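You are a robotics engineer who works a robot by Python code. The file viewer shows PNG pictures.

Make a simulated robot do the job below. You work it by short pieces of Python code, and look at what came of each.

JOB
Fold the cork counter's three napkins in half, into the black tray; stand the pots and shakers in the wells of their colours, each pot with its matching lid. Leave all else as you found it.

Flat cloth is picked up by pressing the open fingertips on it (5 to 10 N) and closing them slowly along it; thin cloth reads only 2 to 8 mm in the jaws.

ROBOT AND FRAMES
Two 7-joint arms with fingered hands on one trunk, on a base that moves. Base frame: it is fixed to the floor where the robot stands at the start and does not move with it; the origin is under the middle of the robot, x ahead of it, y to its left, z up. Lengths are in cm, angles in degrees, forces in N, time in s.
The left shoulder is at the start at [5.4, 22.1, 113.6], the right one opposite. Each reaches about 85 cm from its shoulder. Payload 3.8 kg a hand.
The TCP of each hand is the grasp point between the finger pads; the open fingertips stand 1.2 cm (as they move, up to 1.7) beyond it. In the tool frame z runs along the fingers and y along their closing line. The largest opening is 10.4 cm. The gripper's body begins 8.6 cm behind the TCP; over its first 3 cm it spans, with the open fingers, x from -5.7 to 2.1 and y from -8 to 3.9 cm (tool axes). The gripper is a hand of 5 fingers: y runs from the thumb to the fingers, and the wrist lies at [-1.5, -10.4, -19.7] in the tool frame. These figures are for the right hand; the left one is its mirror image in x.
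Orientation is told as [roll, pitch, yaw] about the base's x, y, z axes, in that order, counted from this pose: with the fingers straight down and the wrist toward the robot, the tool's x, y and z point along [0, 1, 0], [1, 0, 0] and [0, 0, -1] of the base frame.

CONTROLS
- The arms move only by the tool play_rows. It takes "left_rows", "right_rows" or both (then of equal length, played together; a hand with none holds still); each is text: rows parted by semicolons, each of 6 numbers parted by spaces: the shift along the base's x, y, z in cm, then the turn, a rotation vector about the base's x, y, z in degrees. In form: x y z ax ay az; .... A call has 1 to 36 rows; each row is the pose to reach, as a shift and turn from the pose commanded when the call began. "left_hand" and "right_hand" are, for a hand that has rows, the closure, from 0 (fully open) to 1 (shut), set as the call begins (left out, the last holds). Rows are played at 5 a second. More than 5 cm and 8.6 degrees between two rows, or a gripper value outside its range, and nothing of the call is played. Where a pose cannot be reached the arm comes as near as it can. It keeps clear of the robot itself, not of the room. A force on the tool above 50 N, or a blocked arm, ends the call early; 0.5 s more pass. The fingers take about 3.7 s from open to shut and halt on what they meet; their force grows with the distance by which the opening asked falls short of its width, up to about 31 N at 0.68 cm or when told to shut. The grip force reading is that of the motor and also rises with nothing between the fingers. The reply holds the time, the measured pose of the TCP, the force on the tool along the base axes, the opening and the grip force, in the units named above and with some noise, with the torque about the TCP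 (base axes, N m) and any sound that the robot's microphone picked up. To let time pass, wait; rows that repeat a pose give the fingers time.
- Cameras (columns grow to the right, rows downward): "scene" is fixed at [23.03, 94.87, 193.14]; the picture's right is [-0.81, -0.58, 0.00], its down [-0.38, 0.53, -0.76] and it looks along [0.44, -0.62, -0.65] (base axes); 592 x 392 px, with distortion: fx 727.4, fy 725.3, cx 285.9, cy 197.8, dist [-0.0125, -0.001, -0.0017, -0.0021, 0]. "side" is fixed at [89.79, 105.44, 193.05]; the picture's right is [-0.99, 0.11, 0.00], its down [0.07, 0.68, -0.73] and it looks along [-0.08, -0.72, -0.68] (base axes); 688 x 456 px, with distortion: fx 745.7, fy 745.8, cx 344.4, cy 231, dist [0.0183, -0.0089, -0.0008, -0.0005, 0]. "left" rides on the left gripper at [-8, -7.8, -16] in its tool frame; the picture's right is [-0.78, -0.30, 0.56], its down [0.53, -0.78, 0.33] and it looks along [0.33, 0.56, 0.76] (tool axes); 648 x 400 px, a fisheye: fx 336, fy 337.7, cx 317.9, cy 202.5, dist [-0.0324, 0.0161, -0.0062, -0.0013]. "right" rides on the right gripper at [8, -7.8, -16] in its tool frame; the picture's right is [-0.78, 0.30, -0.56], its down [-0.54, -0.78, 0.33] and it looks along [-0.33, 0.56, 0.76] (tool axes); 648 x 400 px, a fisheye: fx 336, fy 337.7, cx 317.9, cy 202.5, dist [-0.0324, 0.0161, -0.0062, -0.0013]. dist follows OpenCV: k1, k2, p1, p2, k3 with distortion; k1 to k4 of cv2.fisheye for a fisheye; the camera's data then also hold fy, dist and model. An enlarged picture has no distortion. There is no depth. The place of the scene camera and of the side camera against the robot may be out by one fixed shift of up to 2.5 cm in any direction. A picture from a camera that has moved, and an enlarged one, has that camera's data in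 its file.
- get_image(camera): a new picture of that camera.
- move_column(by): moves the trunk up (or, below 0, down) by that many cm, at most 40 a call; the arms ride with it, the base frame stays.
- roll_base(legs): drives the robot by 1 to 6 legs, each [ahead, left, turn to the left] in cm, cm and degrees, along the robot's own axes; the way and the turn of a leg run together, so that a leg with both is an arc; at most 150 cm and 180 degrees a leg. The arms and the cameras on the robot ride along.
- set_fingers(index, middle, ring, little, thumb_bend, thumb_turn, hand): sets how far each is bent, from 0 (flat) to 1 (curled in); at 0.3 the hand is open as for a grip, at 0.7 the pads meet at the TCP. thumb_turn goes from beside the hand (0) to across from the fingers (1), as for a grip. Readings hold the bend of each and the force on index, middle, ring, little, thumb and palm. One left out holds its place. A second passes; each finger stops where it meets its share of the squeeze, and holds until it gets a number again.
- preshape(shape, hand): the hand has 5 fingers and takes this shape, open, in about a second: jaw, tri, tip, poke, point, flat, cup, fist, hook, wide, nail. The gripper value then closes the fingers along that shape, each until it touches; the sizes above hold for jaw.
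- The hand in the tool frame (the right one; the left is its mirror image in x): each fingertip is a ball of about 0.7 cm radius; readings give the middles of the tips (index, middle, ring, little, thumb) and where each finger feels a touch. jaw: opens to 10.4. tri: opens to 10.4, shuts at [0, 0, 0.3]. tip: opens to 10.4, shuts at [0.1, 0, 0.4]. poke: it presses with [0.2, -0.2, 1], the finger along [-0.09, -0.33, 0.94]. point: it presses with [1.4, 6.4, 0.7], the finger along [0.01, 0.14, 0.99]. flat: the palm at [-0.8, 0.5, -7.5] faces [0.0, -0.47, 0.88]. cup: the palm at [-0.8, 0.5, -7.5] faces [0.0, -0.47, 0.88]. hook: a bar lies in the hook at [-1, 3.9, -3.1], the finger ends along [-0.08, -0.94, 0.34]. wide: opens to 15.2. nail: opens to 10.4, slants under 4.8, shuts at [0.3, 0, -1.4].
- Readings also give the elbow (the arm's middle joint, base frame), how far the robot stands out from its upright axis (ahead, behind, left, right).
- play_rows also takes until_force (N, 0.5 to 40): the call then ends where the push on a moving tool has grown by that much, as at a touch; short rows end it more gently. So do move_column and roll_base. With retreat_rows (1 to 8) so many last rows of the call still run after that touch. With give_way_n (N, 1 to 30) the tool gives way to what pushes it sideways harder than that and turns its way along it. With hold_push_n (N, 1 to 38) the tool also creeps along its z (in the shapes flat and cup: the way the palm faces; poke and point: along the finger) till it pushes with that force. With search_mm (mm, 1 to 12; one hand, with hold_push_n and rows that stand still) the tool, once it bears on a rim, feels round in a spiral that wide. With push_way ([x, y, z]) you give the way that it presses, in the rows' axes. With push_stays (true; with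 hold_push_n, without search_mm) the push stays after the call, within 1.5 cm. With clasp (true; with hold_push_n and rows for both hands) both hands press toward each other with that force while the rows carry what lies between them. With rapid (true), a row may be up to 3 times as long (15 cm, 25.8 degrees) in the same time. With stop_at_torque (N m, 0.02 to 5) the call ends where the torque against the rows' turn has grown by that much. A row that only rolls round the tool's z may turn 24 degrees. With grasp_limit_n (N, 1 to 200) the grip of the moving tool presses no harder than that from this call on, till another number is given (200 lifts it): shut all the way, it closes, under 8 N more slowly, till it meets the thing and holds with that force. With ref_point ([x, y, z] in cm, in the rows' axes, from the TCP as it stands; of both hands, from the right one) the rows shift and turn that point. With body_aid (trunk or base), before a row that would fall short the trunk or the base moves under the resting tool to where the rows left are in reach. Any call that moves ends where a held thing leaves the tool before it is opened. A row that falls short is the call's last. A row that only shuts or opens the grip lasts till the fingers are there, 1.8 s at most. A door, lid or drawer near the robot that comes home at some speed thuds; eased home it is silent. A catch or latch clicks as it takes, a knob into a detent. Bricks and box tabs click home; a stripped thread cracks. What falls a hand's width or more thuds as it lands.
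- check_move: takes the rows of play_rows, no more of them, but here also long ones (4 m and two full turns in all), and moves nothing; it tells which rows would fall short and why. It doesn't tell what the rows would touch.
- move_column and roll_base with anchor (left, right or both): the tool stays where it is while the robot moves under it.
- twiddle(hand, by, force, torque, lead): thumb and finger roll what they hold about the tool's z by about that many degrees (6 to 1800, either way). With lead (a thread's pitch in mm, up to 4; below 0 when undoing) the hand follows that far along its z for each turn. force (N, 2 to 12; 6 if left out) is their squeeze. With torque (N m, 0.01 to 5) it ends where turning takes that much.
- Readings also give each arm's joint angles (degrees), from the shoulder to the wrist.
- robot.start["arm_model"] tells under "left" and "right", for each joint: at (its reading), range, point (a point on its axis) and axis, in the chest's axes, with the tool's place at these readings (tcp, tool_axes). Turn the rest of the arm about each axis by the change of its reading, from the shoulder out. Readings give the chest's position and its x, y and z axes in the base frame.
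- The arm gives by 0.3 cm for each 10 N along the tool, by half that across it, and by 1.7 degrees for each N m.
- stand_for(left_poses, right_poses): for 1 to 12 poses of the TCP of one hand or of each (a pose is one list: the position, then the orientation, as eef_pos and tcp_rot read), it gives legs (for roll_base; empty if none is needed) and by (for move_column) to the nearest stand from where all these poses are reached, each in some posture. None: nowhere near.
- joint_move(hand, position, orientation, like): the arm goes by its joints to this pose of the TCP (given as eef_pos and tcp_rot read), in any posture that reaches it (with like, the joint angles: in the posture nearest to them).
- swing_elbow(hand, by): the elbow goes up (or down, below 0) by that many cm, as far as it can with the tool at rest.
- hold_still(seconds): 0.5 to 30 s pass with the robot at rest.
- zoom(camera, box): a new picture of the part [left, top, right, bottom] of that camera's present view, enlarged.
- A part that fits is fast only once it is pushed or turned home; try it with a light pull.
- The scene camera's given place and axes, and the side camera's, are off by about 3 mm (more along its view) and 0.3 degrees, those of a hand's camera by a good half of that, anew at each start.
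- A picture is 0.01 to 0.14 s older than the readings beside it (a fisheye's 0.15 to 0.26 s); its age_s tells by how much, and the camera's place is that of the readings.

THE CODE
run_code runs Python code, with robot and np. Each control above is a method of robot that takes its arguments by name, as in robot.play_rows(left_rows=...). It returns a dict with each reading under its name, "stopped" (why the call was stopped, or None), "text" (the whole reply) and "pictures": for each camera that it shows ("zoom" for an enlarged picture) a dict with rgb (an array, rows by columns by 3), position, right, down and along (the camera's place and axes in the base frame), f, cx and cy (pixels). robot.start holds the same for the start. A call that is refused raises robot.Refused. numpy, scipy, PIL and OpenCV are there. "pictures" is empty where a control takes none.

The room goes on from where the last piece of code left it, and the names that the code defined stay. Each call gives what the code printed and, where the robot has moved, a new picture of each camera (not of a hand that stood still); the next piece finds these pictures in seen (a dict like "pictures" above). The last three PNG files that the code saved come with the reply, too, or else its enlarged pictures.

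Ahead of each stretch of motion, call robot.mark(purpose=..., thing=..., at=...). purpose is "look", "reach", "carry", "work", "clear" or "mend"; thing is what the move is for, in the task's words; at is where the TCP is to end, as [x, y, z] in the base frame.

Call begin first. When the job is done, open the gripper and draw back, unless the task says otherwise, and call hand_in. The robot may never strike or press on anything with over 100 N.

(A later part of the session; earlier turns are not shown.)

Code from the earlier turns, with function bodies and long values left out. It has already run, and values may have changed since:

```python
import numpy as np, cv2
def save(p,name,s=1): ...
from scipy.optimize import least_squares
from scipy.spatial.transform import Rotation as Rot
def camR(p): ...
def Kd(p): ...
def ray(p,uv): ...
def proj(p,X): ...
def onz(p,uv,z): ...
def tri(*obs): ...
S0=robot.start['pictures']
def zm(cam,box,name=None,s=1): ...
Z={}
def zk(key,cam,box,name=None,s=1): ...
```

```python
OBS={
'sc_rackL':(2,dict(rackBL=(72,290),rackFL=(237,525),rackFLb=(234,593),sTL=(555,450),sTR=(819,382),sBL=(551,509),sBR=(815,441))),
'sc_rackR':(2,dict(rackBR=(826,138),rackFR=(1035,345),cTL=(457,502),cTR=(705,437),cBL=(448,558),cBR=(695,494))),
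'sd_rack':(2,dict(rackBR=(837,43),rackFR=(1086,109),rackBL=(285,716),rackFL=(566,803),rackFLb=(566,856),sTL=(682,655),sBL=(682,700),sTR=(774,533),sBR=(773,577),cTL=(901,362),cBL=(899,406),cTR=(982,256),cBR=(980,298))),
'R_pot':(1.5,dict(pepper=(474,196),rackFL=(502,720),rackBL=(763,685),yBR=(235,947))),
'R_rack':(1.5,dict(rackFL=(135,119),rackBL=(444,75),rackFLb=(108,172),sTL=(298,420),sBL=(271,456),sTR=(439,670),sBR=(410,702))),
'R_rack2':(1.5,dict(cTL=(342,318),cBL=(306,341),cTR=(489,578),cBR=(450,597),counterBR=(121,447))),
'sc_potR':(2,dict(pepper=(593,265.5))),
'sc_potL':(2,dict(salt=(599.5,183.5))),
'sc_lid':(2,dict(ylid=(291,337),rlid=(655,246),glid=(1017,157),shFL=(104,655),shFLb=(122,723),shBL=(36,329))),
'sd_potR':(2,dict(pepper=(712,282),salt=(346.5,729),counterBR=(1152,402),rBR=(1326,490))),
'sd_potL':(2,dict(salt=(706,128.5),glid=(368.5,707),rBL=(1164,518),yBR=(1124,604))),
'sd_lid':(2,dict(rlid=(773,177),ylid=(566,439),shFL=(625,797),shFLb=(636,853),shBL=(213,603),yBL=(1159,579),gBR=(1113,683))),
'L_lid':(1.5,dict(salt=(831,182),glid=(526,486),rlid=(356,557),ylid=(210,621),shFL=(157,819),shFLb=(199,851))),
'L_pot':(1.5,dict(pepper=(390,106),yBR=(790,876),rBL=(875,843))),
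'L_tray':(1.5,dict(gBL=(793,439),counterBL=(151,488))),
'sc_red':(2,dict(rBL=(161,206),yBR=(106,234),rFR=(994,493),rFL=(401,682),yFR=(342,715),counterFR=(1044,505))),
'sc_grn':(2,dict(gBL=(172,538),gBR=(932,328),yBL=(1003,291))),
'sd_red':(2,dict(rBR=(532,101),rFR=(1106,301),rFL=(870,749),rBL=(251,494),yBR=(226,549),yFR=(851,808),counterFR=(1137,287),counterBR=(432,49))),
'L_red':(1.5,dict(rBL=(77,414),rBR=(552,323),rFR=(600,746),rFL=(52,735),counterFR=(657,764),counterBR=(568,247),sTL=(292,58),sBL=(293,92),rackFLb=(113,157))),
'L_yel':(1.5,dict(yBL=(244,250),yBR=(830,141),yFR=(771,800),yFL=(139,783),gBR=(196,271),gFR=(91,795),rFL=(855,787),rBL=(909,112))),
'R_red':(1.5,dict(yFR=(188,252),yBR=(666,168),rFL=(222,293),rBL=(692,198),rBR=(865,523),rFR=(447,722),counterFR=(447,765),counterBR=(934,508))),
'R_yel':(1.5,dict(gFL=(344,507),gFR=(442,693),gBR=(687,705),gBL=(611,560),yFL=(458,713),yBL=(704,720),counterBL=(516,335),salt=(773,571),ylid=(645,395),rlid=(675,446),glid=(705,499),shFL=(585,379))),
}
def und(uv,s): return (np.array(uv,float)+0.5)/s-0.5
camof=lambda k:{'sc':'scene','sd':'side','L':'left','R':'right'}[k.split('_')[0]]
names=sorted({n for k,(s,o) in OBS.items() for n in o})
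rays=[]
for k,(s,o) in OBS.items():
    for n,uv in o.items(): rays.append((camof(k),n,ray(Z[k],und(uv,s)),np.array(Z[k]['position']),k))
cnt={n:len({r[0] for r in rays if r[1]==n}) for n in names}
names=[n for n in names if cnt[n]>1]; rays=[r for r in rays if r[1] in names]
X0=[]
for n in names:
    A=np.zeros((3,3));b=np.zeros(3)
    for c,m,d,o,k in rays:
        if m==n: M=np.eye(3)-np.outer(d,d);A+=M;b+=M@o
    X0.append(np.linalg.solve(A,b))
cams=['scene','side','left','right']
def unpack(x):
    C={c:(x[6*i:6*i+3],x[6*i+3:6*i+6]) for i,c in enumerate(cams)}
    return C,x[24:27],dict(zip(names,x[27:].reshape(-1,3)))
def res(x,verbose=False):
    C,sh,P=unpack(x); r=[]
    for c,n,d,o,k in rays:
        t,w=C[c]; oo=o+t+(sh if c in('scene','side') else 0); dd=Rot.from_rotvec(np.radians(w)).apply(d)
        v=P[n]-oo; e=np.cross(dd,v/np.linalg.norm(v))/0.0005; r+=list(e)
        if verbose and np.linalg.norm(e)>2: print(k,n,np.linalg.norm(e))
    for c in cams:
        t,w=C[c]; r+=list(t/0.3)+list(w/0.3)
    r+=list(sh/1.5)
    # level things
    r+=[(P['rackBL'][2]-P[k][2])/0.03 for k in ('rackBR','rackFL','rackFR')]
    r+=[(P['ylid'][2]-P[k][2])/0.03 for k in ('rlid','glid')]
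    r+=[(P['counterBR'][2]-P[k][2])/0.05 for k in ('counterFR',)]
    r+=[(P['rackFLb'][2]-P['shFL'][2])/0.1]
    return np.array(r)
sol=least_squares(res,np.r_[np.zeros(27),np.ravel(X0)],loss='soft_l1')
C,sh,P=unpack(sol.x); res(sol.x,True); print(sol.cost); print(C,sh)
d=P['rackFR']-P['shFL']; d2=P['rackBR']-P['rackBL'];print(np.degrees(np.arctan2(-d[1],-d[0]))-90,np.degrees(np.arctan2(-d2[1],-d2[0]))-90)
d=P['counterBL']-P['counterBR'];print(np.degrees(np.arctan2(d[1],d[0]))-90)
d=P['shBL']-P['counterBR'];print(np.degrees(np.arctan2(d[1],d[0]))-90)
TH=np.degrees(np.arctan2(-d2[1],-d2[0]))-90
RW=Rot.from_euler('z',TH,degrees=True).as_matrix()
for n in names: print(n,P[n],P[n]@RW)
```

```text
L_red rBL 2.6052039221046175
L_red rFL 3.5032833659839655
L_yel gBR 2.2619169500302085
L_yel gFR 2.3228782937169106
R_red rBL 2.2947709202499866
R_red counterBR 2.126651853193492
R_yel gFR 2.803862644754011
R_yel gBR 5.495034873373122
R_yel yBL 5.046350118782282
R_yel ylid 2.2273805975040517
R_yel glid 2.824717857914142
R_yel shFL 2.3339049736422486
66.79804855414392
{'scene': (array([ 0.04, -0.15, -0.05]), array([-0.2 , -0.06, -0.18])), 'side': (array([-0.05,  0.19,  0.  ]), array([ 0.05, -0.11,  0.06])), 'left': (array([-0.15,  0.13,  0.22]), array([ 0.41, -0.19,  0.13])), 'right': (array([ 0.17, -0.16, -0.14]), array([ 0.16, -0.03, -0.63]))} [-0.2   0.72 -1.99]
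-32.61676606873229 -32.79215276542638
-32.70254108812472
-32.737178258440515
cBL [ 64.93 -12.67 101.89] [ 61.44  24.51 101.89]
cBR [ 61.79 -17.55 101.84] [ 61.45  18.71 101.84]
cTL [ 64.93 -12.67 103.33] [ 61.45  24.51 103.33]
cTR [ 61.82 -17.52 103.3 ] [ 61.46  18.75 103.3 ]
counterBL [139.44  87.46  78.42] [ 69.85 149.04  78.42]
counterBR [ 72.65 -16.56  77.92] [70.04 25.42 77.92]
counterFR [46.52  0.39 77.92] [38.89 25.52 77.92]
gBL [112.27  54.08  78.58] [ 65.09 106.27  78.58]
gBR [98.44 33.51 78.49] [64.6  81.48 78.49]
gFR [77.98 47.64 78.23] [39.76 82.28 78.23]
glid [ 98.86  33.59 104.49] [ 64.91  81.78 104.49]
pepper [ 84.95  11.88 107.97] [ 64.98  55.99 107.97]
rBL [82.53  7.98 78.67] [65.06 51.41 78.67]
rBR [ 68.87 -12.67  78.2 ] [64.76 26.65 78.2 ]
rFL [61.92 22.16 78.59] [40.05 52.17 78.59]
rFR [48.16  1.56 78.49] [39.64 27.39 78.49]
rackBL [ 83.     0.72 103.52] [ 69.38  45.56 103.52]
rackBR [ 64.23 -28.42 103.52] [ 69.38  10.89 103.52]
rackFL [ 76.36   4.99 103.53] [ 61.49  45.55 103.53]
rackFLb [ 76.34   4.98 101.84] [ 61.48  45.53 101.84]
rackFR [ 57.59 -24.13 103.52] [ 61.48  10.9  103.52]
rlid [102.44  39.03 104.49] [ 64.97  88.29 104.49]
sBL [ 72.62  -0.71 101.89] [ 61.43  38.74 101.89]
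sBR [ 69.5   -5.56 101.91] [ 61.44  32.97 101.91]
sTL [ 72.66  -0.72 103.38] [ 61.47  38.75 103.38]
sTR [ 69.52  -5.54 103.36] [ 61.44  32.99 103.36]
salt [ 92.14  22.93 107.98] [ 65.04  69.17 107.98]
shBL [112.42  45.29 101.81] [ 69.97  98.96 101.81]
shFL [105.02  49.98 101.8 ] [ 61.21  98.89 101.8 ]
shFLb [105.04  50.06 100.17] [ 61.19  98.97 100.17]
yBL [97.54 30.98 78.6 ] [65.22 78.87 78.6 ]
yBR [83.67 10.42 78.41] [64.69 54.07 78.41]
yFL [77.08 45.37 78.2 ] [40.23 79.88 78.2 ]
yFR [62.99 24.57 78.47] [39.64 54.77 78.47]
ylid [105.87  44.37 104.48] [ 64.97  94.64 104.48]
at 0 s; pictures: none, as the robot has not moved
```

```python
TH=-32.75
RW=Rot.from_euler('z',TH,degrees=True).as_matrix()
W=lambda X:np.array(X,float)@RW      # base->wall
B=lambda X:np.array(X,float)@RW.T    # wall->base
def corr(p,c):
    "camera data corrected, in wall frame"
    q=dict(p); t,w=C[c]; Rr=Rot.from_rotvec(np.radians(w))
    q['position']=W(np.array(p['position'])+t+(sh if c in('scene','side') else 0))
    for a in('right','down','along'): q[a]=W(Rr.apply(np.array(p[a])))
    return q
ZC={k:corr(Z[k],camof(k)) for k in Z}
def circ(k,s,pts,z):
    Q=onz(ZC[k],und(pts,s),z)[:,:2]
    f=least_squares(lambda x:np.hypot(*(Q-x[:2]).T)-x[2],np.r_[Q.mean(0),2]); return f.x
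print('wells')
print(circ('sc_rackL',2,[(212,368),(300,303),(412,368),(322,428)],103.52),circ('sd_rack',2,[(406,682),(482,631),(562,680),(484,730)],103.52),circ('R_rack',1.5,[(288,210),(345,155),(467,265),(410,320)],103.52))
print(circ('sc_rackL',2,[(497,292),(585,232),(697,297),(608,355)],103.52),circ('sd_rack',2,[(514,547),(590,498),(666,546),(590,593)],103.52),circ('R_rack',1.5,[(436,470),(495,411),(610,520),(555,582)],103.52))
print(circ('sc_rackL',2,[(767,208),(885,137),(1032,225),(915,297)],103.52),circ('sd_rack',2,[(601,406),(700,347),(800,408),(700,465)],103.52),circ('R_rack',1.5,[(571,750),(650,664),(795,810),(715,900)],103.52))
print(circ('sc_rackR',2,[(349,343),(460,275),(613,362),(500,432)],103.52),circ('sd_rack',2,[(715,265),(810,210),(907,268),(812,322)],103.52),circ('R_rack2',1.5,[(445,335),(530,240),(665,390),(580,492)],103.52))
print(circ('sc_rackR',2,[(658,265),(765,199),(918,285),(815,352)],103.52),circ('sd_rack',2,[(821,134),(912,82),(1007,136),(915,186)],103.52))
def circ3(obs):
    def f(x):
        r=[]
        for k,s,pts in obs:
            Q=onz(ZC[k],und(pts,s),x[2])[:,:2]; r+=list(np.hypot(*(Q-x[:2]).T)-x[3])
        return r
    k,s,pts=obs[0]; Q=onz(ZC[k],und(pts,s),106)
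    o=least_squares(f,np.r_[Q.mean(0),2]); return o.x,np.abs(o.fun).max()
print('pots')
print(circ3([('sc_potR',2,[(752,253),(880,171),(1012,250),(885,331)]),('sd_potR',2,[(728,158),(855,74),(985,156),(856,238)]),('R_pot',1.5,[(473,420),(525,371),(678,497),(620,549)])]))
print(circ3([('sc_potR',2,[(116,410),(250,323),(383,403),(250,491)]),('sd_potR',2,[(394,565),(535,469),(670,558),(530,656)])]))
print(circ3([('sc_potL',2,[(180,322),(330,221),(457,300),(305,398)]),('sd_potL',2,[(424,372),(565,267),(692,355),(550,460)]),('L_lid',1.5,[(604,375),(740,227),(770,262),(630,402)])]))
print('lid discs (top edge)')
print(circ3([('sc_lid',2,[(159,425),(340,303),(458,385),(280,508)]),('sd_lid',2,[(433,510),(600,371),(726,480),(560,617)])]))
print('knob',circ3([('sc_lid',2,[(247,343),(297,308),(335,332),(285,367)]),('sd_lid',2,[(523,445),(572,404),(610,435),(560,475)])]))
print('shaker dia',np.linalg.norm(np.diff(onz(ZC['sd_potR'],und([(620,340),(810,335)],2),106.7),axis=0)))
for z in (81,82,83,84):
    print('tray',z,onz(ZC['R_yel'],und([(232,293),(308,437),(633,517),(572,410)],1.5),z).ravel(), onz(ZC['L_tray'],und([(357,372),(668,292)],1.5),z).ravel())
print('tray bottom',onz(ZC['R_yel'],und([(330,481),(632,545)],1.5),78))
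print('gFL',onz(ZC['R_yel'],und((344,507),1.5),78.4))
print('table corner',tri((ZC['R_yel'],und((385,628),1.5)),(ZC['L_floor'],und((524,230),1.5))),tri((ZC['R_yel'],und((337,611),1.5)),(ZC['L_floor'],und((501,258),1.5))))
print('leg',onz(ZC['R_yel'],und([(493,912),(513,908)],1.5),0),onz(ZC['L_floor'],und([(833,393),(835,368)],1.5),0))
print('table edge',onz(ZC['L_floor'],und([(524,230),(450,560),(378,970)],1.5),75))
print('lower shelf',tri((ZC['L_red'],und((495,880),1.5)),(ZC['sd_red'],und((1013,855),2))))
print('cabinet',onz(ZC['sd_floor'],und([(707,253),(1195,417)],2),0),onz(corr(S0['side'],'side'),[(469,57),(640,108)],90))
```

```text
wells
[65.48 42.08  1.98] [65.5  42.04  1.99] [65.51 42.07  1.99]
[65.48 35.8   1.99] [65.5  35.8   2.01] [65.46 35.79  2.01]
[65.49 28.96  2.66] [65.48 28.92  2.69] [65.45 28.92  2.69]
[65.45 21.62  2.69] [65.47 21.59  2.7 ] [65.43 21.58  2.69]
[65.46 14.27  2.68] [65.48 14.24  2.68]
pots
(array([ 65.07,  50.01, 106.56,   2.47]), np.float64(0.0427199728491412))
(array([ 65.07,  62.76, 106.59,   2.47]), np.float64(0.03994522292979941))
(array([ 65.23,  74.49, 106.59,   2.45]), np.float64(0.10699438017359109))
lid discs (top edge)
(array([ 65.07,  94.61, 102.87,   2.57]), np.float64(0.008534038307088654))
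knob (array([ 65.05,  94.61, 104.51,   0.75]), np.float64(0.019062947507605177))
shaker dia 3.5611046624057554
tray 81 [ 40.57 130.78  81.    40.28 112.08  81.    70.52 112.35  81.    70.45
 131.34  81.  ] [ 71.18 130.91  81.    71.03 112.17  81.  ]
tray 82 [ 40.48 128.96  82.    40.19 110.57  82.    69.92 110.84  82.    69.86
 129.5   82.  ] [ 70.27 129.2   82.    70.12 110.81  82.  ]
tray 83 [ 40.39 127.14  83.    40.11 109.06  83.    69.33 109.33  83.    69.26
 127.67  83.  ] [ 69.37 127.48  83.    69.22 109.45  83.  ]
tray 84 [ 40.3  125.31  84.    40.02 107.55  84.    68.73 107.81  84.    68.67
 125.84  84.  ] [ 68.46 125.77  84.    68.31 108.09  84.  ]
tray bottom [[ 40.34 110.64  78.  ]
 [ 69.7  110.91  78.  ]]
gFL [ 40.27 106.62  78.4 ]
table corner (array([38.36, 94.71, 74.27]), [0.16, 0.16]) (array([35.45, 95.07, 75.7 ]), [0.01, 0.01])
leg [[34.1  97.56  0.  ]
 [37.6  97.61  0.  ]] [[34.46 97.35  0.  ]
 [37.99 97.45  0.  ]]
table edge [[ 38.07  93.85  75.  ]
 [ 12.22  94.38  75.  ]
 [-13.4   93.13  75.  ]]
lower shelf (array([39.46, 25.65, 40.26]), [0.04, 0.04])
cabinet [[ 48.43 -50.41   0.  ]
 [  0.9  -50.37   0.  ]] [[ 66.64 -32.13  90.  ]
 [ 22.1  -27.79  90.  ]]
at 0 s; pictures: none, as the robot has not moved
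```

```python
zk('sd_rob','side',[440,0,688,456],'a.png',2)
zk('R_base','right',[0,300,200,400],'b.png',1.2)
zk('L_base','left',[490,270,648,400],'c.png',1.2)
def rpy_from_wall(Rw):
    "Rw: rotation in the wall frame relative to the wall-facing straight-down pose"
    return Rot.from_matrix(RW@Rw).as_euler('xyz',degrees=True)
def pose(u,v,z,yaw=0,pitch=0,roll=0):
    R=Rot.from_euler('xyz',[roll,pitch,yaw],degrees=True).as_matrix()
    return list(map(float,B([u,v,z])))+list(map(float,rpy_from_wall(R)))
r=robot.stand_for(left_poses=[pose(46,116,81,70)],right_poses=[pose(62,116,81,60)]); print(r)
r=robot.stand_for(left_poses=[pose(52,47,79,0)],right_poses=[pose(52,31,79,0)]); print(r)
```

```text
{'stopped': None, 'text': 'legs: [[45.0, 52.5, 0.0], [0.0, 0.0, 15.0]]\nby: -20.0', 'legs': [[45.0, 52.5, 0.0], [0.0, 0.0, 15.0]], 'by': -20.0, 'pictures': {}}
{'stopped': None, 'text': 'legs: []\nby: -20.0', 'legs': [], 'by': -20.0, 'pictures': {}}
at 0 s; pictures: scene, side, a.png, b.png, c.png
```

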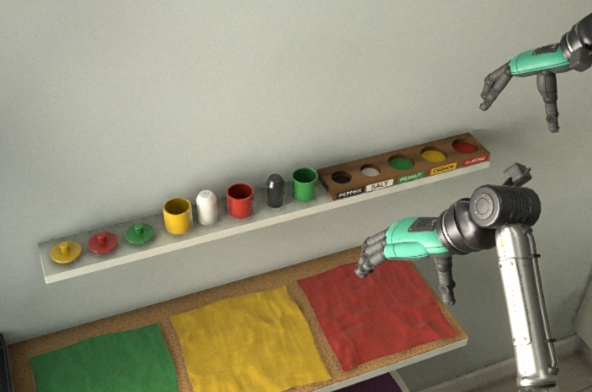

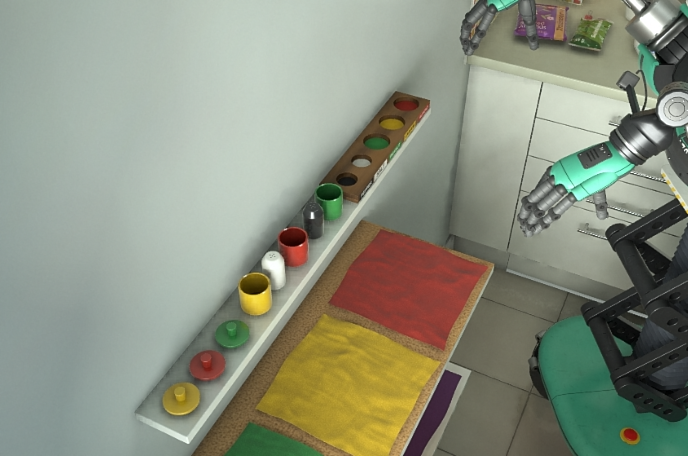

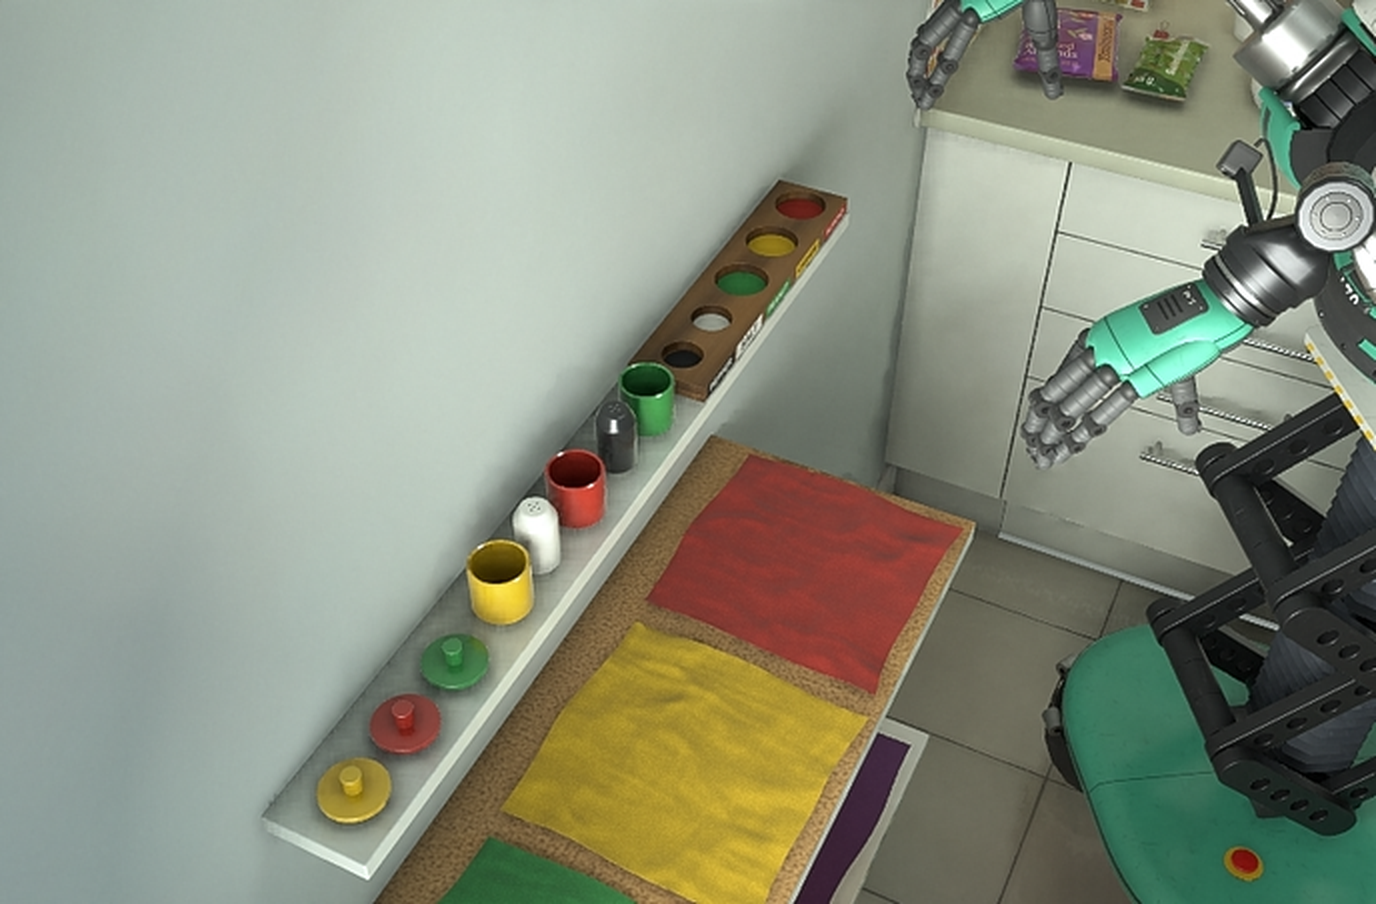

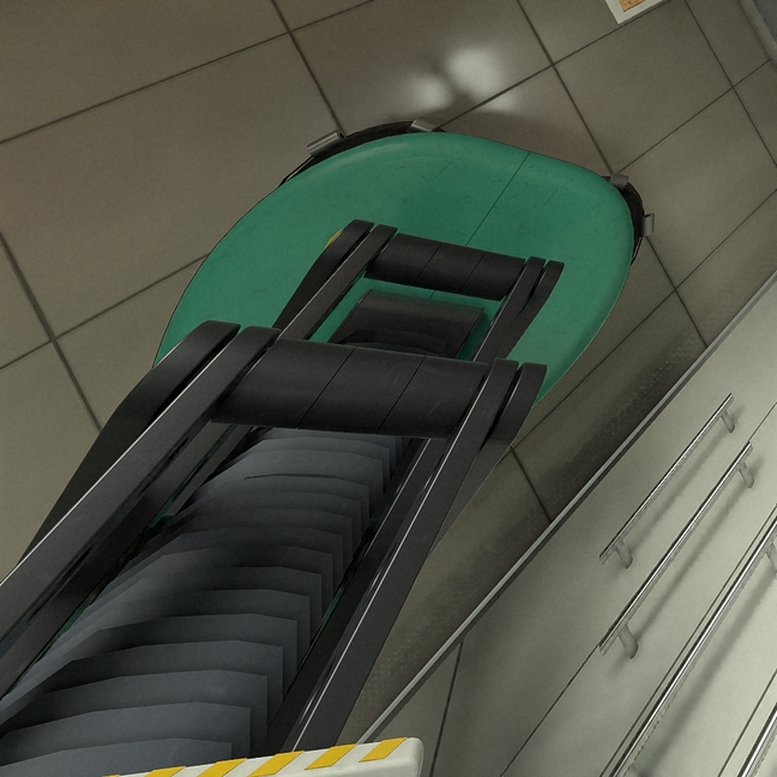

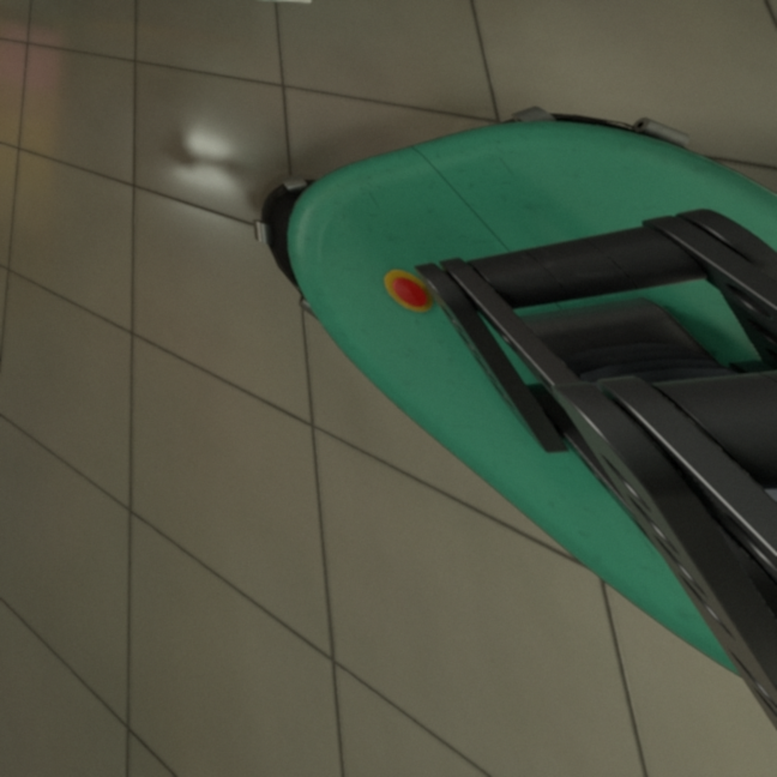

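```python
ZC.update({k:corr(Z[k],camof(k)) for k in ('sd_rob','R_base','L_base')})
X,e=tri((ZC['sd_rob'],und((1243,862),2)),(ZC['L_base'],und((408,290),1.2))); print('estop',B(X),e)
X,e=tri((ZC['sd_rob'],und((1088,785),2)),(ZC['L_base'],und((414,147),1.2)),(ZC['R_base'],und((530,152),1.2))); print('seam',B(X),e)
X,e=tri((ZC['L_base'],und((650,128),1.2)),(ZC['R_base'],und((648,225),1.2))); print('roller',B(X),e)
X,e=tri((ZC['L_base'],und((262,232),1.2)),(ZC['R_base'],und((325,143),1.2))); print('roller',B(X),e)
X,e=tri((ZC['L_base'],und((428,267),1.2)),(ZC['R_base'],und((360,222),1.2))); print('link low',B(X),e)
X,e=tri((ZC['L_base'],und((575,390),1.2)),(ZC['R_base'],und((220,325),1.2))); print('link hi',B(X),e)
for z in (10,20,25):
    print(z,B(onz(ZC['L_base'],und([(414,147),(330,175),(295,200),(288,240),(310,310),(370,380),(450,450),(600,570),(735,672)],1.2),z))[:,:2].round(0).tolist())
    print(z,B(onz(ZC['L_base'],und([(555,113),(290,180),(262,205),(262,240),(300,300),(688,138)],1.2),z))[:,:2].round(0).tolist())
print('wood leg & lower shelf', onz(ZC['L_floor'],und([(665,350),(650,470),(575,950)],1.5),25))
print(robot.check_move(left_rows='20 0 -30 0 0 0')['text'])
print(robot.check_move(left_rows='10 0 -38 0 0 0')['text'])
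print(robot.check_move(left_rows='35 0 -38 0 0 0')['text'])
```

```text
estop [ 8.85 14.08 27.14] [0.02, 0.02]
seam [24.02  0.35 26.12] [0.19, 0.12, 0.11]
roller [ 16.14 -27.8   13.12] [0.48, 0.48]
roller [16.47 27.82 16.29] [0.11, 0.11]
link low [16.5  12.08 47.12] [0.01, 0.01]
link hi [15.87 12.07 71.65] [0.04, 0.04]
10 [[21.0, -3.0], [21.0, 12.0], [19.0, 20.0], [13.0, 25.0], [3.0, 28.0], [-6.0, 26.0], [-14.0, 22.0], [-25.0, 15.0], [-32.0, 9.0]]
10 [[21.0, -22.0], [22.0, 18.0], [19.0, 25.0], [14.0, 29.0], [5.0, 29.0], [14.0, -31.0]]
20 [[23.0, -1.0], [22.0, 12.0], [20.0, 20.0], [16.0, 25.0], [7.0, 28.0], [-2.0, 26.0], [-10.0, 22.0], [-20.0, 15.0], [-26.0, 10.0]]
20 [[22.0, -18.0], [23.0, 18.0], [21.0, 25.0], [16.0, 28.0], [8.0, 28.0], [16.0, -27.0]]
25 [[24.0, 0.0], [23.0, 13.0], [21.0, 20.0], [17.0, 24.0], [8.0, 28.0], [-0.0, 26.0], [-7.0, 22.0], [-17.0, 16.0], [-23.0, 11.0]]
25 [[23.0, -17.0], [24.0, 19.0], [22.0, 25.0], [17.0, 28.0], [9.0, 28.0], [17.0, -25.0]]
wood leg & lower shelf [[ 35.07 110.55  25.  ]
 [ 19.97 109.94  25.  ]
 [-31.43 109.86  25.  ]]
every row is in reach
left fingertips at the last pose, as now bent (base frame): [[74.9, 28.6, 87.2], [75.0, 30.3, 87.1], [75.1, 32.0, 87.5], [74.8, 33.5, 89.4], [63.2, 29.2, 87.3]]
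every row is in reach
left fingertips at the last pose, as now bent (base frame): [[64.9, 28.6, 79.2], [65.0, 30.3, 79.1], [65.1, 32.0, 79.5], [64.8, 33.5, 81.4], [53.2, 29.2, 79.3]]
left hand would fall short: row 1 (row 1: the arm is stretched; short by 10.3 cm and 0.0 degrees; the last pose is in reach with the trunk moved by -15.0 cm; with body_aid the robot looks for a place from which the rows are in reach)
left fingertips at the last pose, as now bent (base frame): [[89.9, 28.6, 79.2], [90.0, 30.3, 79.1], [90.1, 32.0, 79.5], [89.8, 33.5, 81.4], [78.2, 29.2, 79.3]]
at 0 s; pictures: scene, side
```

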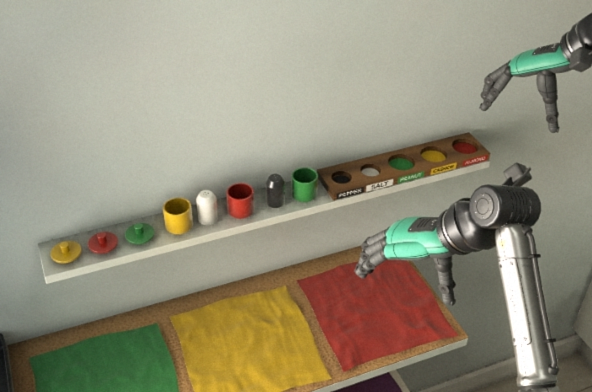

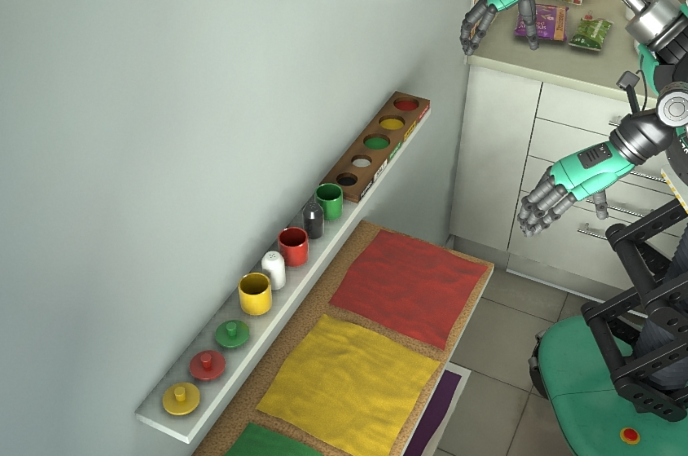

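```python
import time
t0=time.time()
for z in (99,):
  for x in (66,69,72,75,78,81,84):
    # wrist at (x,22.1,z)
    d=np.array([x+10.4,22.1-1.5,z-19.7])-np.array(robot.start['left_eef_pos'])
    t=robot.check_move(left_rows='%.1f %.1f %.1f 0 0 0'%tuple(d))['text'].split('\n')[0]
    print(z,x,t[:230])
print(time.time()-t0)
```

```text
99 66 every row is in reach
99 69 left hand would fall short: row 1 (row 1: the arm is stretched; short by 3.8 cm and 0.0 degrees; the last pose is in reach with the trunk moved by -15.0 cm; with body_aid the robot looks for a place from which the rows are in reac
99 72 left hand would fall short: row 1 (row 1: the arm is stretched; short by 7.6 cm and 0.0 degrees; the last pose is in reach with the trunk moved by -15.0 cm; with body_aid the robot looks for a place from which the rows are in reac
99 75 left hand would fall short: row 1 (row 1: the arm is stretched; short by 11.2 cm and 0.0 degrees; the last pose is in reach with the trunk moved by -20.0 cm; with body_aid the robot looks for a place from which the rows are in rea
99 78 left hand would fall short: row 1 (row 1: the arm is stretched; short by 14.7 cm and 0.0 degrees; no clear posture reaches the last pose from here; it does with the base 10.0 cm ahead and 0.0 to the left and the trunk moved by -15
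99 81 left hand would fall short: row 1 (row 1: the arm is stretched; short by 18.1 cm and 0.0 degrees; no clear posture reaches the last pose from here; it does with the base 20.0 cm ahead and 0.0 to the left; with body_aid the robot l
99 84 left hand would fall short: row 1 (row 1: the arm is stretched; short by 21.6 cm and 0.0 degrees; no clear posture reaches the last pose from here; it does with the base 20.0 cm ahead and 0.0 to the left and the trunk moved by -15
1.4175667762756348
at 0 s; pictures: scene, side
```

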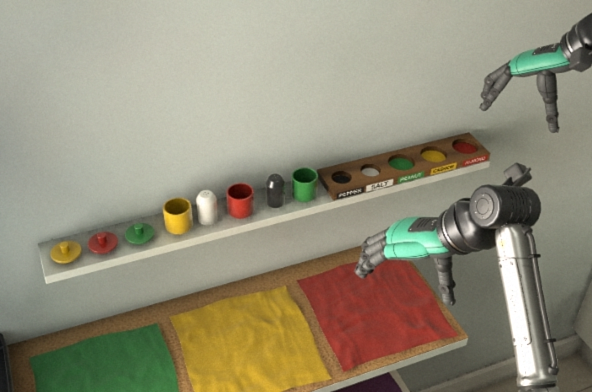

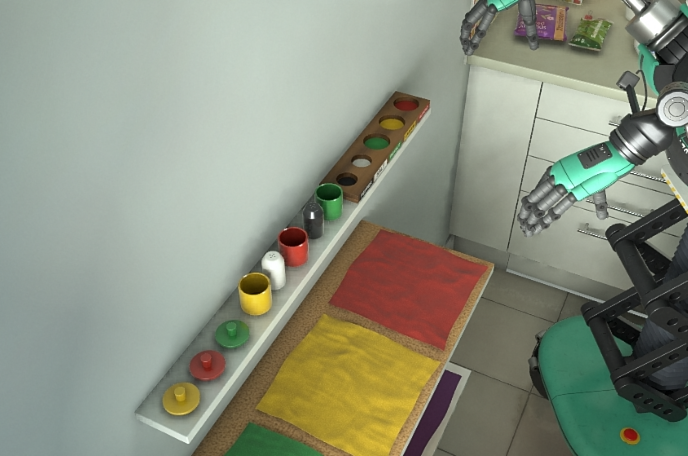

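```python
lib = r'''
import numpy as np
from scipy.spatial.transform import Rotation as Rot
from scipy.optimize import least_squares
T0=np.array([[0,1,0],[1,0,0],[0,0,-1.]]).T
def rodr(a,t):
    K=np.array([[0,-a[2],a[1]],[a[2],0,-a[0]],[-a[1],a[0],0]])
    return np.eye(3)+np.sin(t)*K+(1-np.cos(t))*K@K
def fk(h,q):
    m=AM[h]; R=np.eye(3); t=np.zeros(3); P=[]; A=[]
    for i in range(7):
        a=np.array(m['axis'][i]);a=a/np.linalg.norm(a); p=np.array(m['point'][i])
        P.append(R@p+t); A.append(R@a)
        Ri=rodr(a,np.radians(q[i]-m['at'][i])); t=R@(p-Ri@p)+t; R=R@Ri
    return R@np.array(m['tcp'])+t, R@np.array(m['tool_axes']).T, np.array(P), np.array(A)
def ypr(yaw=0,pitch=0,roll=0):
    "hand turn in wall frame: pitch>0 = fingers point forward (wrist lower/back); roll>0 = wrist leans to the hand's left; then yaw"
    return (Rot.from_euler('z',yaw,degrees=True)*Rot.from_euler('x',-roll,degrees=True)*Rot.from_euler('y',-pitch,degrees=True)).as_matrix()
def chest(u,v,hd,cz=114.17,cx=1.47,tilt=8.84):
    Rz=Rot.from_euler('z',hd,degrees=True).as_matrix()
    return np.array([u,v,0])+Rz@np.array([cx,0,cz]), Rz@Rot.from_euler('y',tilt,degrees=True).as_matrix()
def ik(h,ch,p,R,q0,wq=0.002):
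    cp,cR=ch; pt=cR.T@(np.array(p)-cp); Rt=cR.T@R@T0
    lo,hi=np.array(AM[h]['range']).T; q=np.clip(np.array(q0,float),lo+1,hi-1)
    for it in range(60):
        x,Rx,P,A=fk(h,q)
        e=np.r_[pt-x,Rot.from_matrix(Rt@Rx.T).as_rotvec()*20]
        if np.linalg.norm(e)<0.02: break
        J=np.r_[np.cross(A,x-P).T,A.T*20]
        dq=np.degrees(J.T@np.linalg.solve(J@J.T+1.0*np.eye(6),e)); dq*=min(1,15/np.abs(dq).max())
        q=np.clip(q+dq,lo+1,hi-1)
    x,Rx,P,A=fk(h,q)
    return q,np.linalg.norm(e),P@cR.T+cp
'''
AM=robot.start['arm_model']; exec(lib)
for h in('left','right'):
    x,Rx,P,A=fk(h,AM[h]['at']); print(np.linalg.norm(P[1]-P[3]),np.linalg.norm(P[3]-P[5]))
def solset(h,ch,p,R,n=40,seed=0):
    rs=np.random.RandomState(seed); out=[]
    for i in range(n):
        q0=np.array(AM[h]['at'])+rs.randn(7)*25
        q,e,P=ik(h,ch,p,R,q0)
        if e<0.1: out.append((q,P))
    return out
for stand in [(10,62,55),(14,64,60),(16,65,65)]:
  for name,ch in (('hi',chest(*stand)),('mid',chest(*stand,cz=104,cx=6,tilt=18))):
    for h,p,R in (('left',(45.5,125,82),ypr(65,0,5)),('right',(63,125,82),ypr(75,0,10))):
        s=solset(h,ch,p,R,6)
        shp=ch[0]+ch[1]@np.array(AM[h]['point'][1]); wr=np.array(p)+R@T0@np.array([1.5 if h=='left' else -1.5,-10.4,-19.7])
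        print(stand,name,h,len(s),'sh',shp,'wrist',wr,'d %.1f'%np.linalg.norm(wr-shp), s[0][0].round() if s else '')
```

```text
29.349303228526566 32.92783928532208
29.346735763965302 32.92924991553862
(10, 62, 55) hi left 6 sh [ -5.01  79.1  113.58] wrist [ 38.19 116.93 101.49] d 58.7 [ 88.  13. -93.  50.  56. -53.  62.]
(10, 62, 55) hi right 0 sh [ 31.21  53.73 113.58] wrist [ 58.43 115.46 101.66] d 68.5 
(10, 62, 55) mid left 6 sh [ -2.49  82.69 102.79] wrist [ 38.19 116.93 101.49] d 53.2 [105.  24. -87.  74.  55. -69.  67.]
(10, 62, 55) mid right 0 sh [ 33.73  57.33 102.79] wrist [ 58.43 115.46 101.66] d 63.2 
(14, 64, 60) hi left 6 sh [ -2.44  79.72 113.58] wrist [ 38.19 116.93 101.49] d 56.4 [ 89.  15. -95.  61.  53. -55.  67.]
(14, 64, 60) hi right 0 sh [ 35.85  57.61 113.58] wrist [ 58.43 115.46 101.66] d 63.2 
(14, 64, 60) mid left 6 sh [ -0.25  83.52 102.79] wrist [ 38.19 116.93 101.49] d 50.9 [105.  24. -89.  81.  56. -70.  70.]
(14, 64, 60) mid right 6 sh [ 38.05  61.41 102.79] wrist [ 58.43 115.46 101.66] d 57.8 [ 115.   19. -107.   55. -101.   51. -153.]
(16, 65, 65) hi left 6 sh [ -1.75  79.23 113.58] wrist [ 38.19 116.93 101.49] d 56.2 [ 89.  12. -97.  62.  54. -54.  67.]
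(16, 65, 65) hi right 6 sh [ 38.33  60.54 113.58] wrist [ 58.43 115.46 101.66] d 59.7 [  96.   17. -113.   45. -101.   40. -152.]
(16, 65, 65) mid left 6 sh [  0.1   83.21 102.79] wrist [ 38.19 116.93 101.49] d 50.9 [107.  20. -90.  82.  57. -69.  70.]
(16, 65, 65) mid right 6 sh [ 40.18  64.52 102.79] wrist [ 58.43 115.46 101.66] d 54.1 [ 117.   31. -107.   71. -108.   54. -144.]
at 0 s; pictures: none, as the robot has not moved
```

```python
print('mat knob',tri((ZC['R_yel'],und((66,750),1.5)),(ZC['L_floor'],und((547,608),1.5))))
print('floor seen',onz(ZC['L_base'],und([(0,770),(300,770),(700,770),(0,400)],1.2),0))
zk('L_back','left',[330,300,600,400],'a.png',1.3)
zk('R_back','right',[0,200,330,400],'b.png',1.3)
ZC.update({k:corr(Z[k],camof(k)) for k in ('L_back','R_back')})
print('floor seen',onz(ZC['L_back'],[(0,647),(324,647),(647,647)],0))
print('floor seen',onz(ZC['R_back'],[(0,647),(324,647),(647,647),(0,324)],0))
```

```text
mat knob (array([ -0.22, 126.36,  19.38]), [0.03, 0.03])
floor seen [[-117.16   79.13    0.  ]
 [ -79.82   31.09    0.  ]
 [ -48.78   -8.85    0.  ]
 [ -61.25   85.48    0.  ]]
floor seen [[-82.44 104.75   0.  ]
 [-47.1   42.39   0.  ]
 [-25.51   4.3    0.  ]]
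floor seen [[ -47.7   -18.56    0.  ]
 [ -22.35  -67.64    0.  ]
 [  24.02 -157.44    0.  ]
 [ -36.26   32.67    0.  ]]
at 0 s; pictures: a.png, b.png
```

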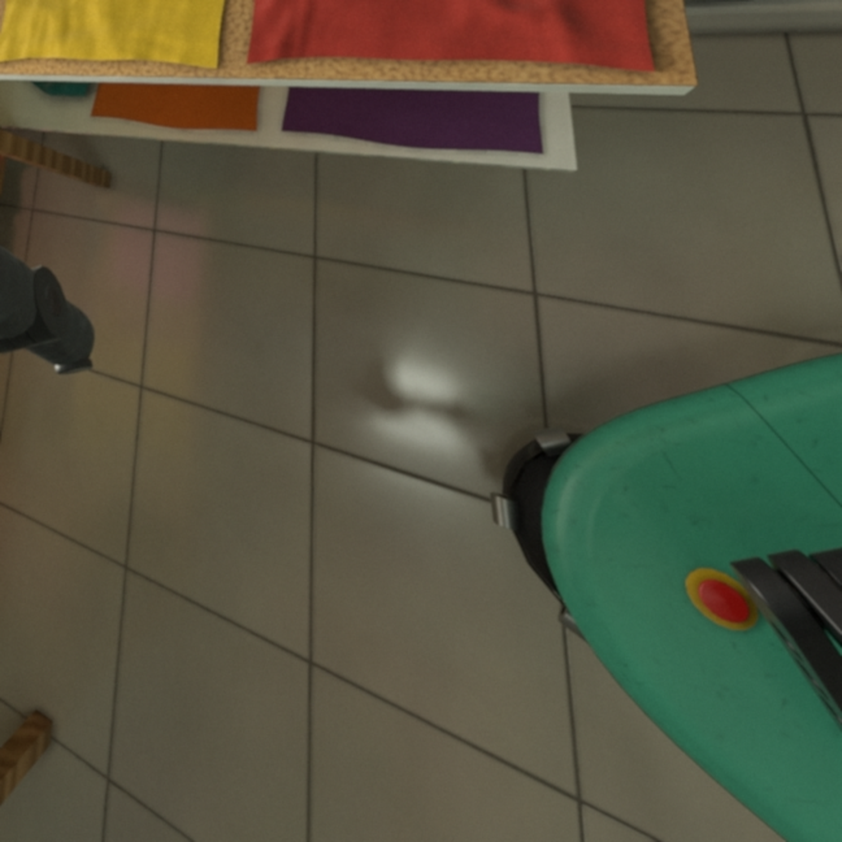

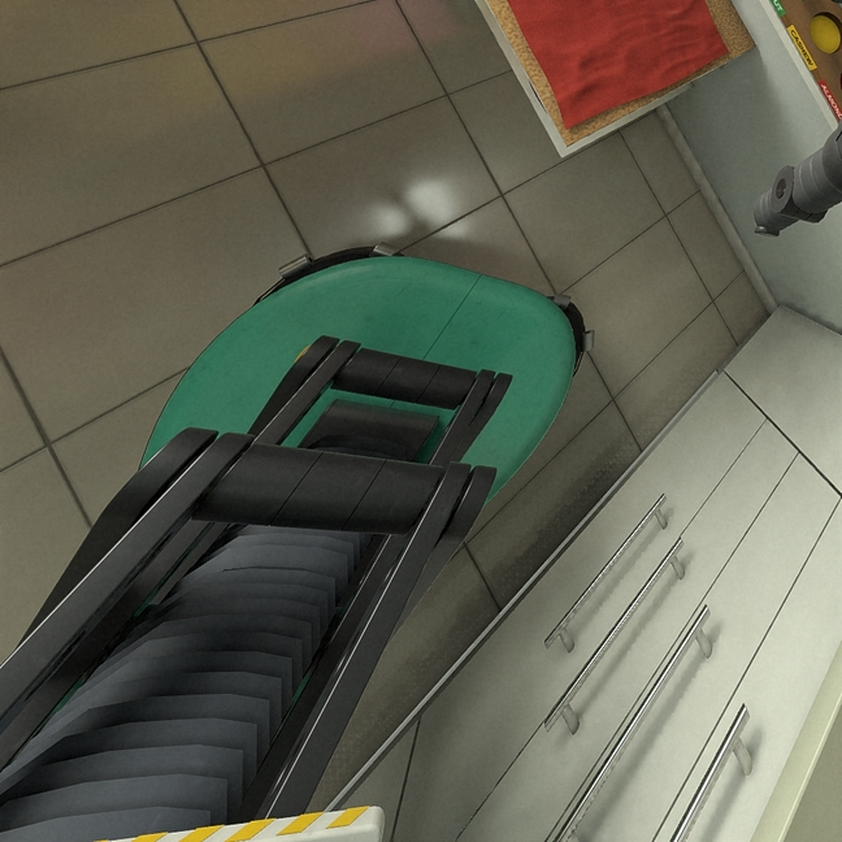

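```python
ST=dict(robot.start)
def upd(r):
    for k,v in r.items():
        if k not in('pictures',): ST[k]=v
    return r
def base_w():
    x,y,h=ST['robot x, y, heading']; p=W([x,y,0]); return np.array([p[0],p[1],h-TH])
def leg(frm,to):
    d=np.array(to[:2],float)-frm[:2]; a=np.radians(frm[2]); t=np.radians(to[2]-frm[2])
    d=np.array([[np.cos(a),np.sin(a)],[-np.sin(a),np.cos(a)]])@d
    if abs(t)>1e-3:
        V=np.array([[np.sin(t),np.cos(t)-1],[1-np.cos(t),np.sin(t)]])/t; d=np.linalg.solve(V,d)
    return [round(float(d[0]),2),round(float(d[1]),2),round(float(np.degrees(t)),2)]
def tcp(h):
    p=W(ST[h+'_eef_pos']); R=RW.T@Rot.from_euler('xyz',ST[h+'_tcp_rot'],degrees=True).as_matrix(); return p,R
def toypr(R):
    y,r,p=Rot.from_matrix(R).as_euler('ZXY',degrees=True); return np.array([y,-p,-r])
def show(hs=('left','right')):
    print('t',ST['t'],'stopped',ST.get('stopped'),'base',base_w(),'chest',W(ST['chest position']),'tilt %.1f'%np.degrees(np.arcsin(-ST['chest axes'][0][2])))
    for h in hs:
        p,R=tcp(h)
        print(h,'p',p,'ypr',toypr(R).round(1),'F',W(ST[h+'_force']),'open',ST[h+'_opening'],'gf',ST[h+'_grasp_force'],'ff',ST[h+'_finger forces'],'\n    elbow',W(ST[h+'_elbow']),'q',ST[h+'_joint angles'])
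def mark(purpose,thing,at): robot.mark(purpose=purpose,thing=thing,at=[round(float(x),1) for x in B(at)])
mark('reach','red napkin',(52.4,39.4,79))
lg=leg(base_w(),(-14,39.4,0)); print(lg)
r=upd(robot.roll_base(legs=[lg])); show()
r=upd(robot.move_column(by=-13)); show(); print(r['text'])
```

```text
[-2.37, 42.31, -32.75]
t 3.2 stopped None base [-13.95  39.6   -0.05] chest [-12.63  39.49 114.16] tilt 8.8
left p [ 35.09  68.57 117.5 ] ypr [-0.3 -0.   0.3] F [-0.42 -0.27 -0.1 ] open 10.38 gf 0.0 ff [0.0, 0.0, 0.1, 0.1, 0.0, 0.0] 
    elbow [  4.49  87.66 117.71] q [110.8, 67.3, -62.5, 106.9, 82.5, -96.5, 37.0]
right p [ 35.49  31.46 124.32] ypr [ 0.3 -0.2 -0. ] F [-0.11 -0.19 -0.4 ] open 10.38 gf 0.0 ff [0.0, 0.0, 0.0, 0.0, 0.0, 0.0] 
    elbow [ 11.86   3.71 129.29] q [135.5, 33.5, -83.1, 92.3, -89.8, 96.7, -121.6]
t 5.4 stopped None base [-13.94  39.63  -0.05] chest [-6.96 39.62 99.57] tilt 20.5
left p [ 34.95  68.68 104.79] ypr [-0.3 -0.   0.3] F [-0.28 -0.3   0.  ] open 10.38 gf 0.1 ff [0.0, 0.0, 0.0, 0.0, 0.0, 0.0] 
    elbow [12.68 86.38 98.4 ] q [101.7, 60.6, -27.9, 113.3, 77.7, -115.6, 38.3]
right p [ 35.29  31.61 111.61] ypr [ 0.3 -0.3  0.1] F [-0.69  0.15  0.  ] open 10.38 gf 0.0 ff [0.0, 0.0, 0.1, 0.0, 0.0, 0.1] 
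    elbow [ 19.34   4.35 111.71] q [138.6, 31.7, -63.4, 97.6, -94.8, 112.6, -117.1]
t: 5.4
left_eef_pos: [66.55, 38.85, 104.79]
left_tcp_rot: [-0.3, 0.0, -33.0]
left_force: [-0.4, -0.1, 0.0]
left_moment: [0.01, -0.04, 0.01]
left_opening: 10.38
left_grasp_force: 0.1
left_shape: jaw
left_bend: [0.3, 0.3, 0.3, 0.3, 0.3, 0.97]
left_finger forces: [0.0, 0.0, 0.0, 0.0, 0.0, 0.0]
left_fingertips: [[-0.55, 5.75, 0.38], [1.07, 5.91, 0.35], [2.8, 5.94, -0.01], [4.28, 5.72, -1.92], [0.02, -5.86, 0.21]]
left_joint angles: [101.7, 60.6, -27.9, 113.3, 77.7, -115.6, 38.3]
left_elbow: [57.4, 65.79, 98.4]
right_eef_pos: [46.78, 7.49, 111.61]
right_tcp_rot: [-0.1, 0.3, -32.5]
right_force: [-0.5, 0.5, 0.0]
right_moment: [-0.06, -0.07, -0.02]
right_opening: 10.38
right_grasp_force: 0.0
right_shape: jaw
right_bend: [0.3, 0.3, 0.3, 0.3, 0.3, 0.97]
right_finger forces: [0.0, 0.0, 0.1, 0.0, 0.0, 0.1]
right_fingertips: [[0.54, 5.9, 0.25], [-1.11, 5.84, 0.35], [-2.84, 5.95, -0.04], [-4.29, 5.69, -1.92], [-0.01, -5.92, 0.17]]
right_joint angles: [138.6, 31.7, -63.4, 97.6, -94.8, 112.6, -117.1]
right_elbow: [18.62, -6.8, 111.71]
trunk travel left (down, up): [-8.5, 37.2]
robot x, y, heading: [9.71, 40.87, -32.8]
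stands out: [57.0, 38.0, 55.0, 43.0]
chest position: [15.58, 37.09, 99.57]
chest axes: [[0.7866, -0.5083, -0.3505], [0.5427, 0.8399, -0.0001], [0.2944, -0.1902, 0.9366]]
at 5 s; pictures: scene, right, left, side
```

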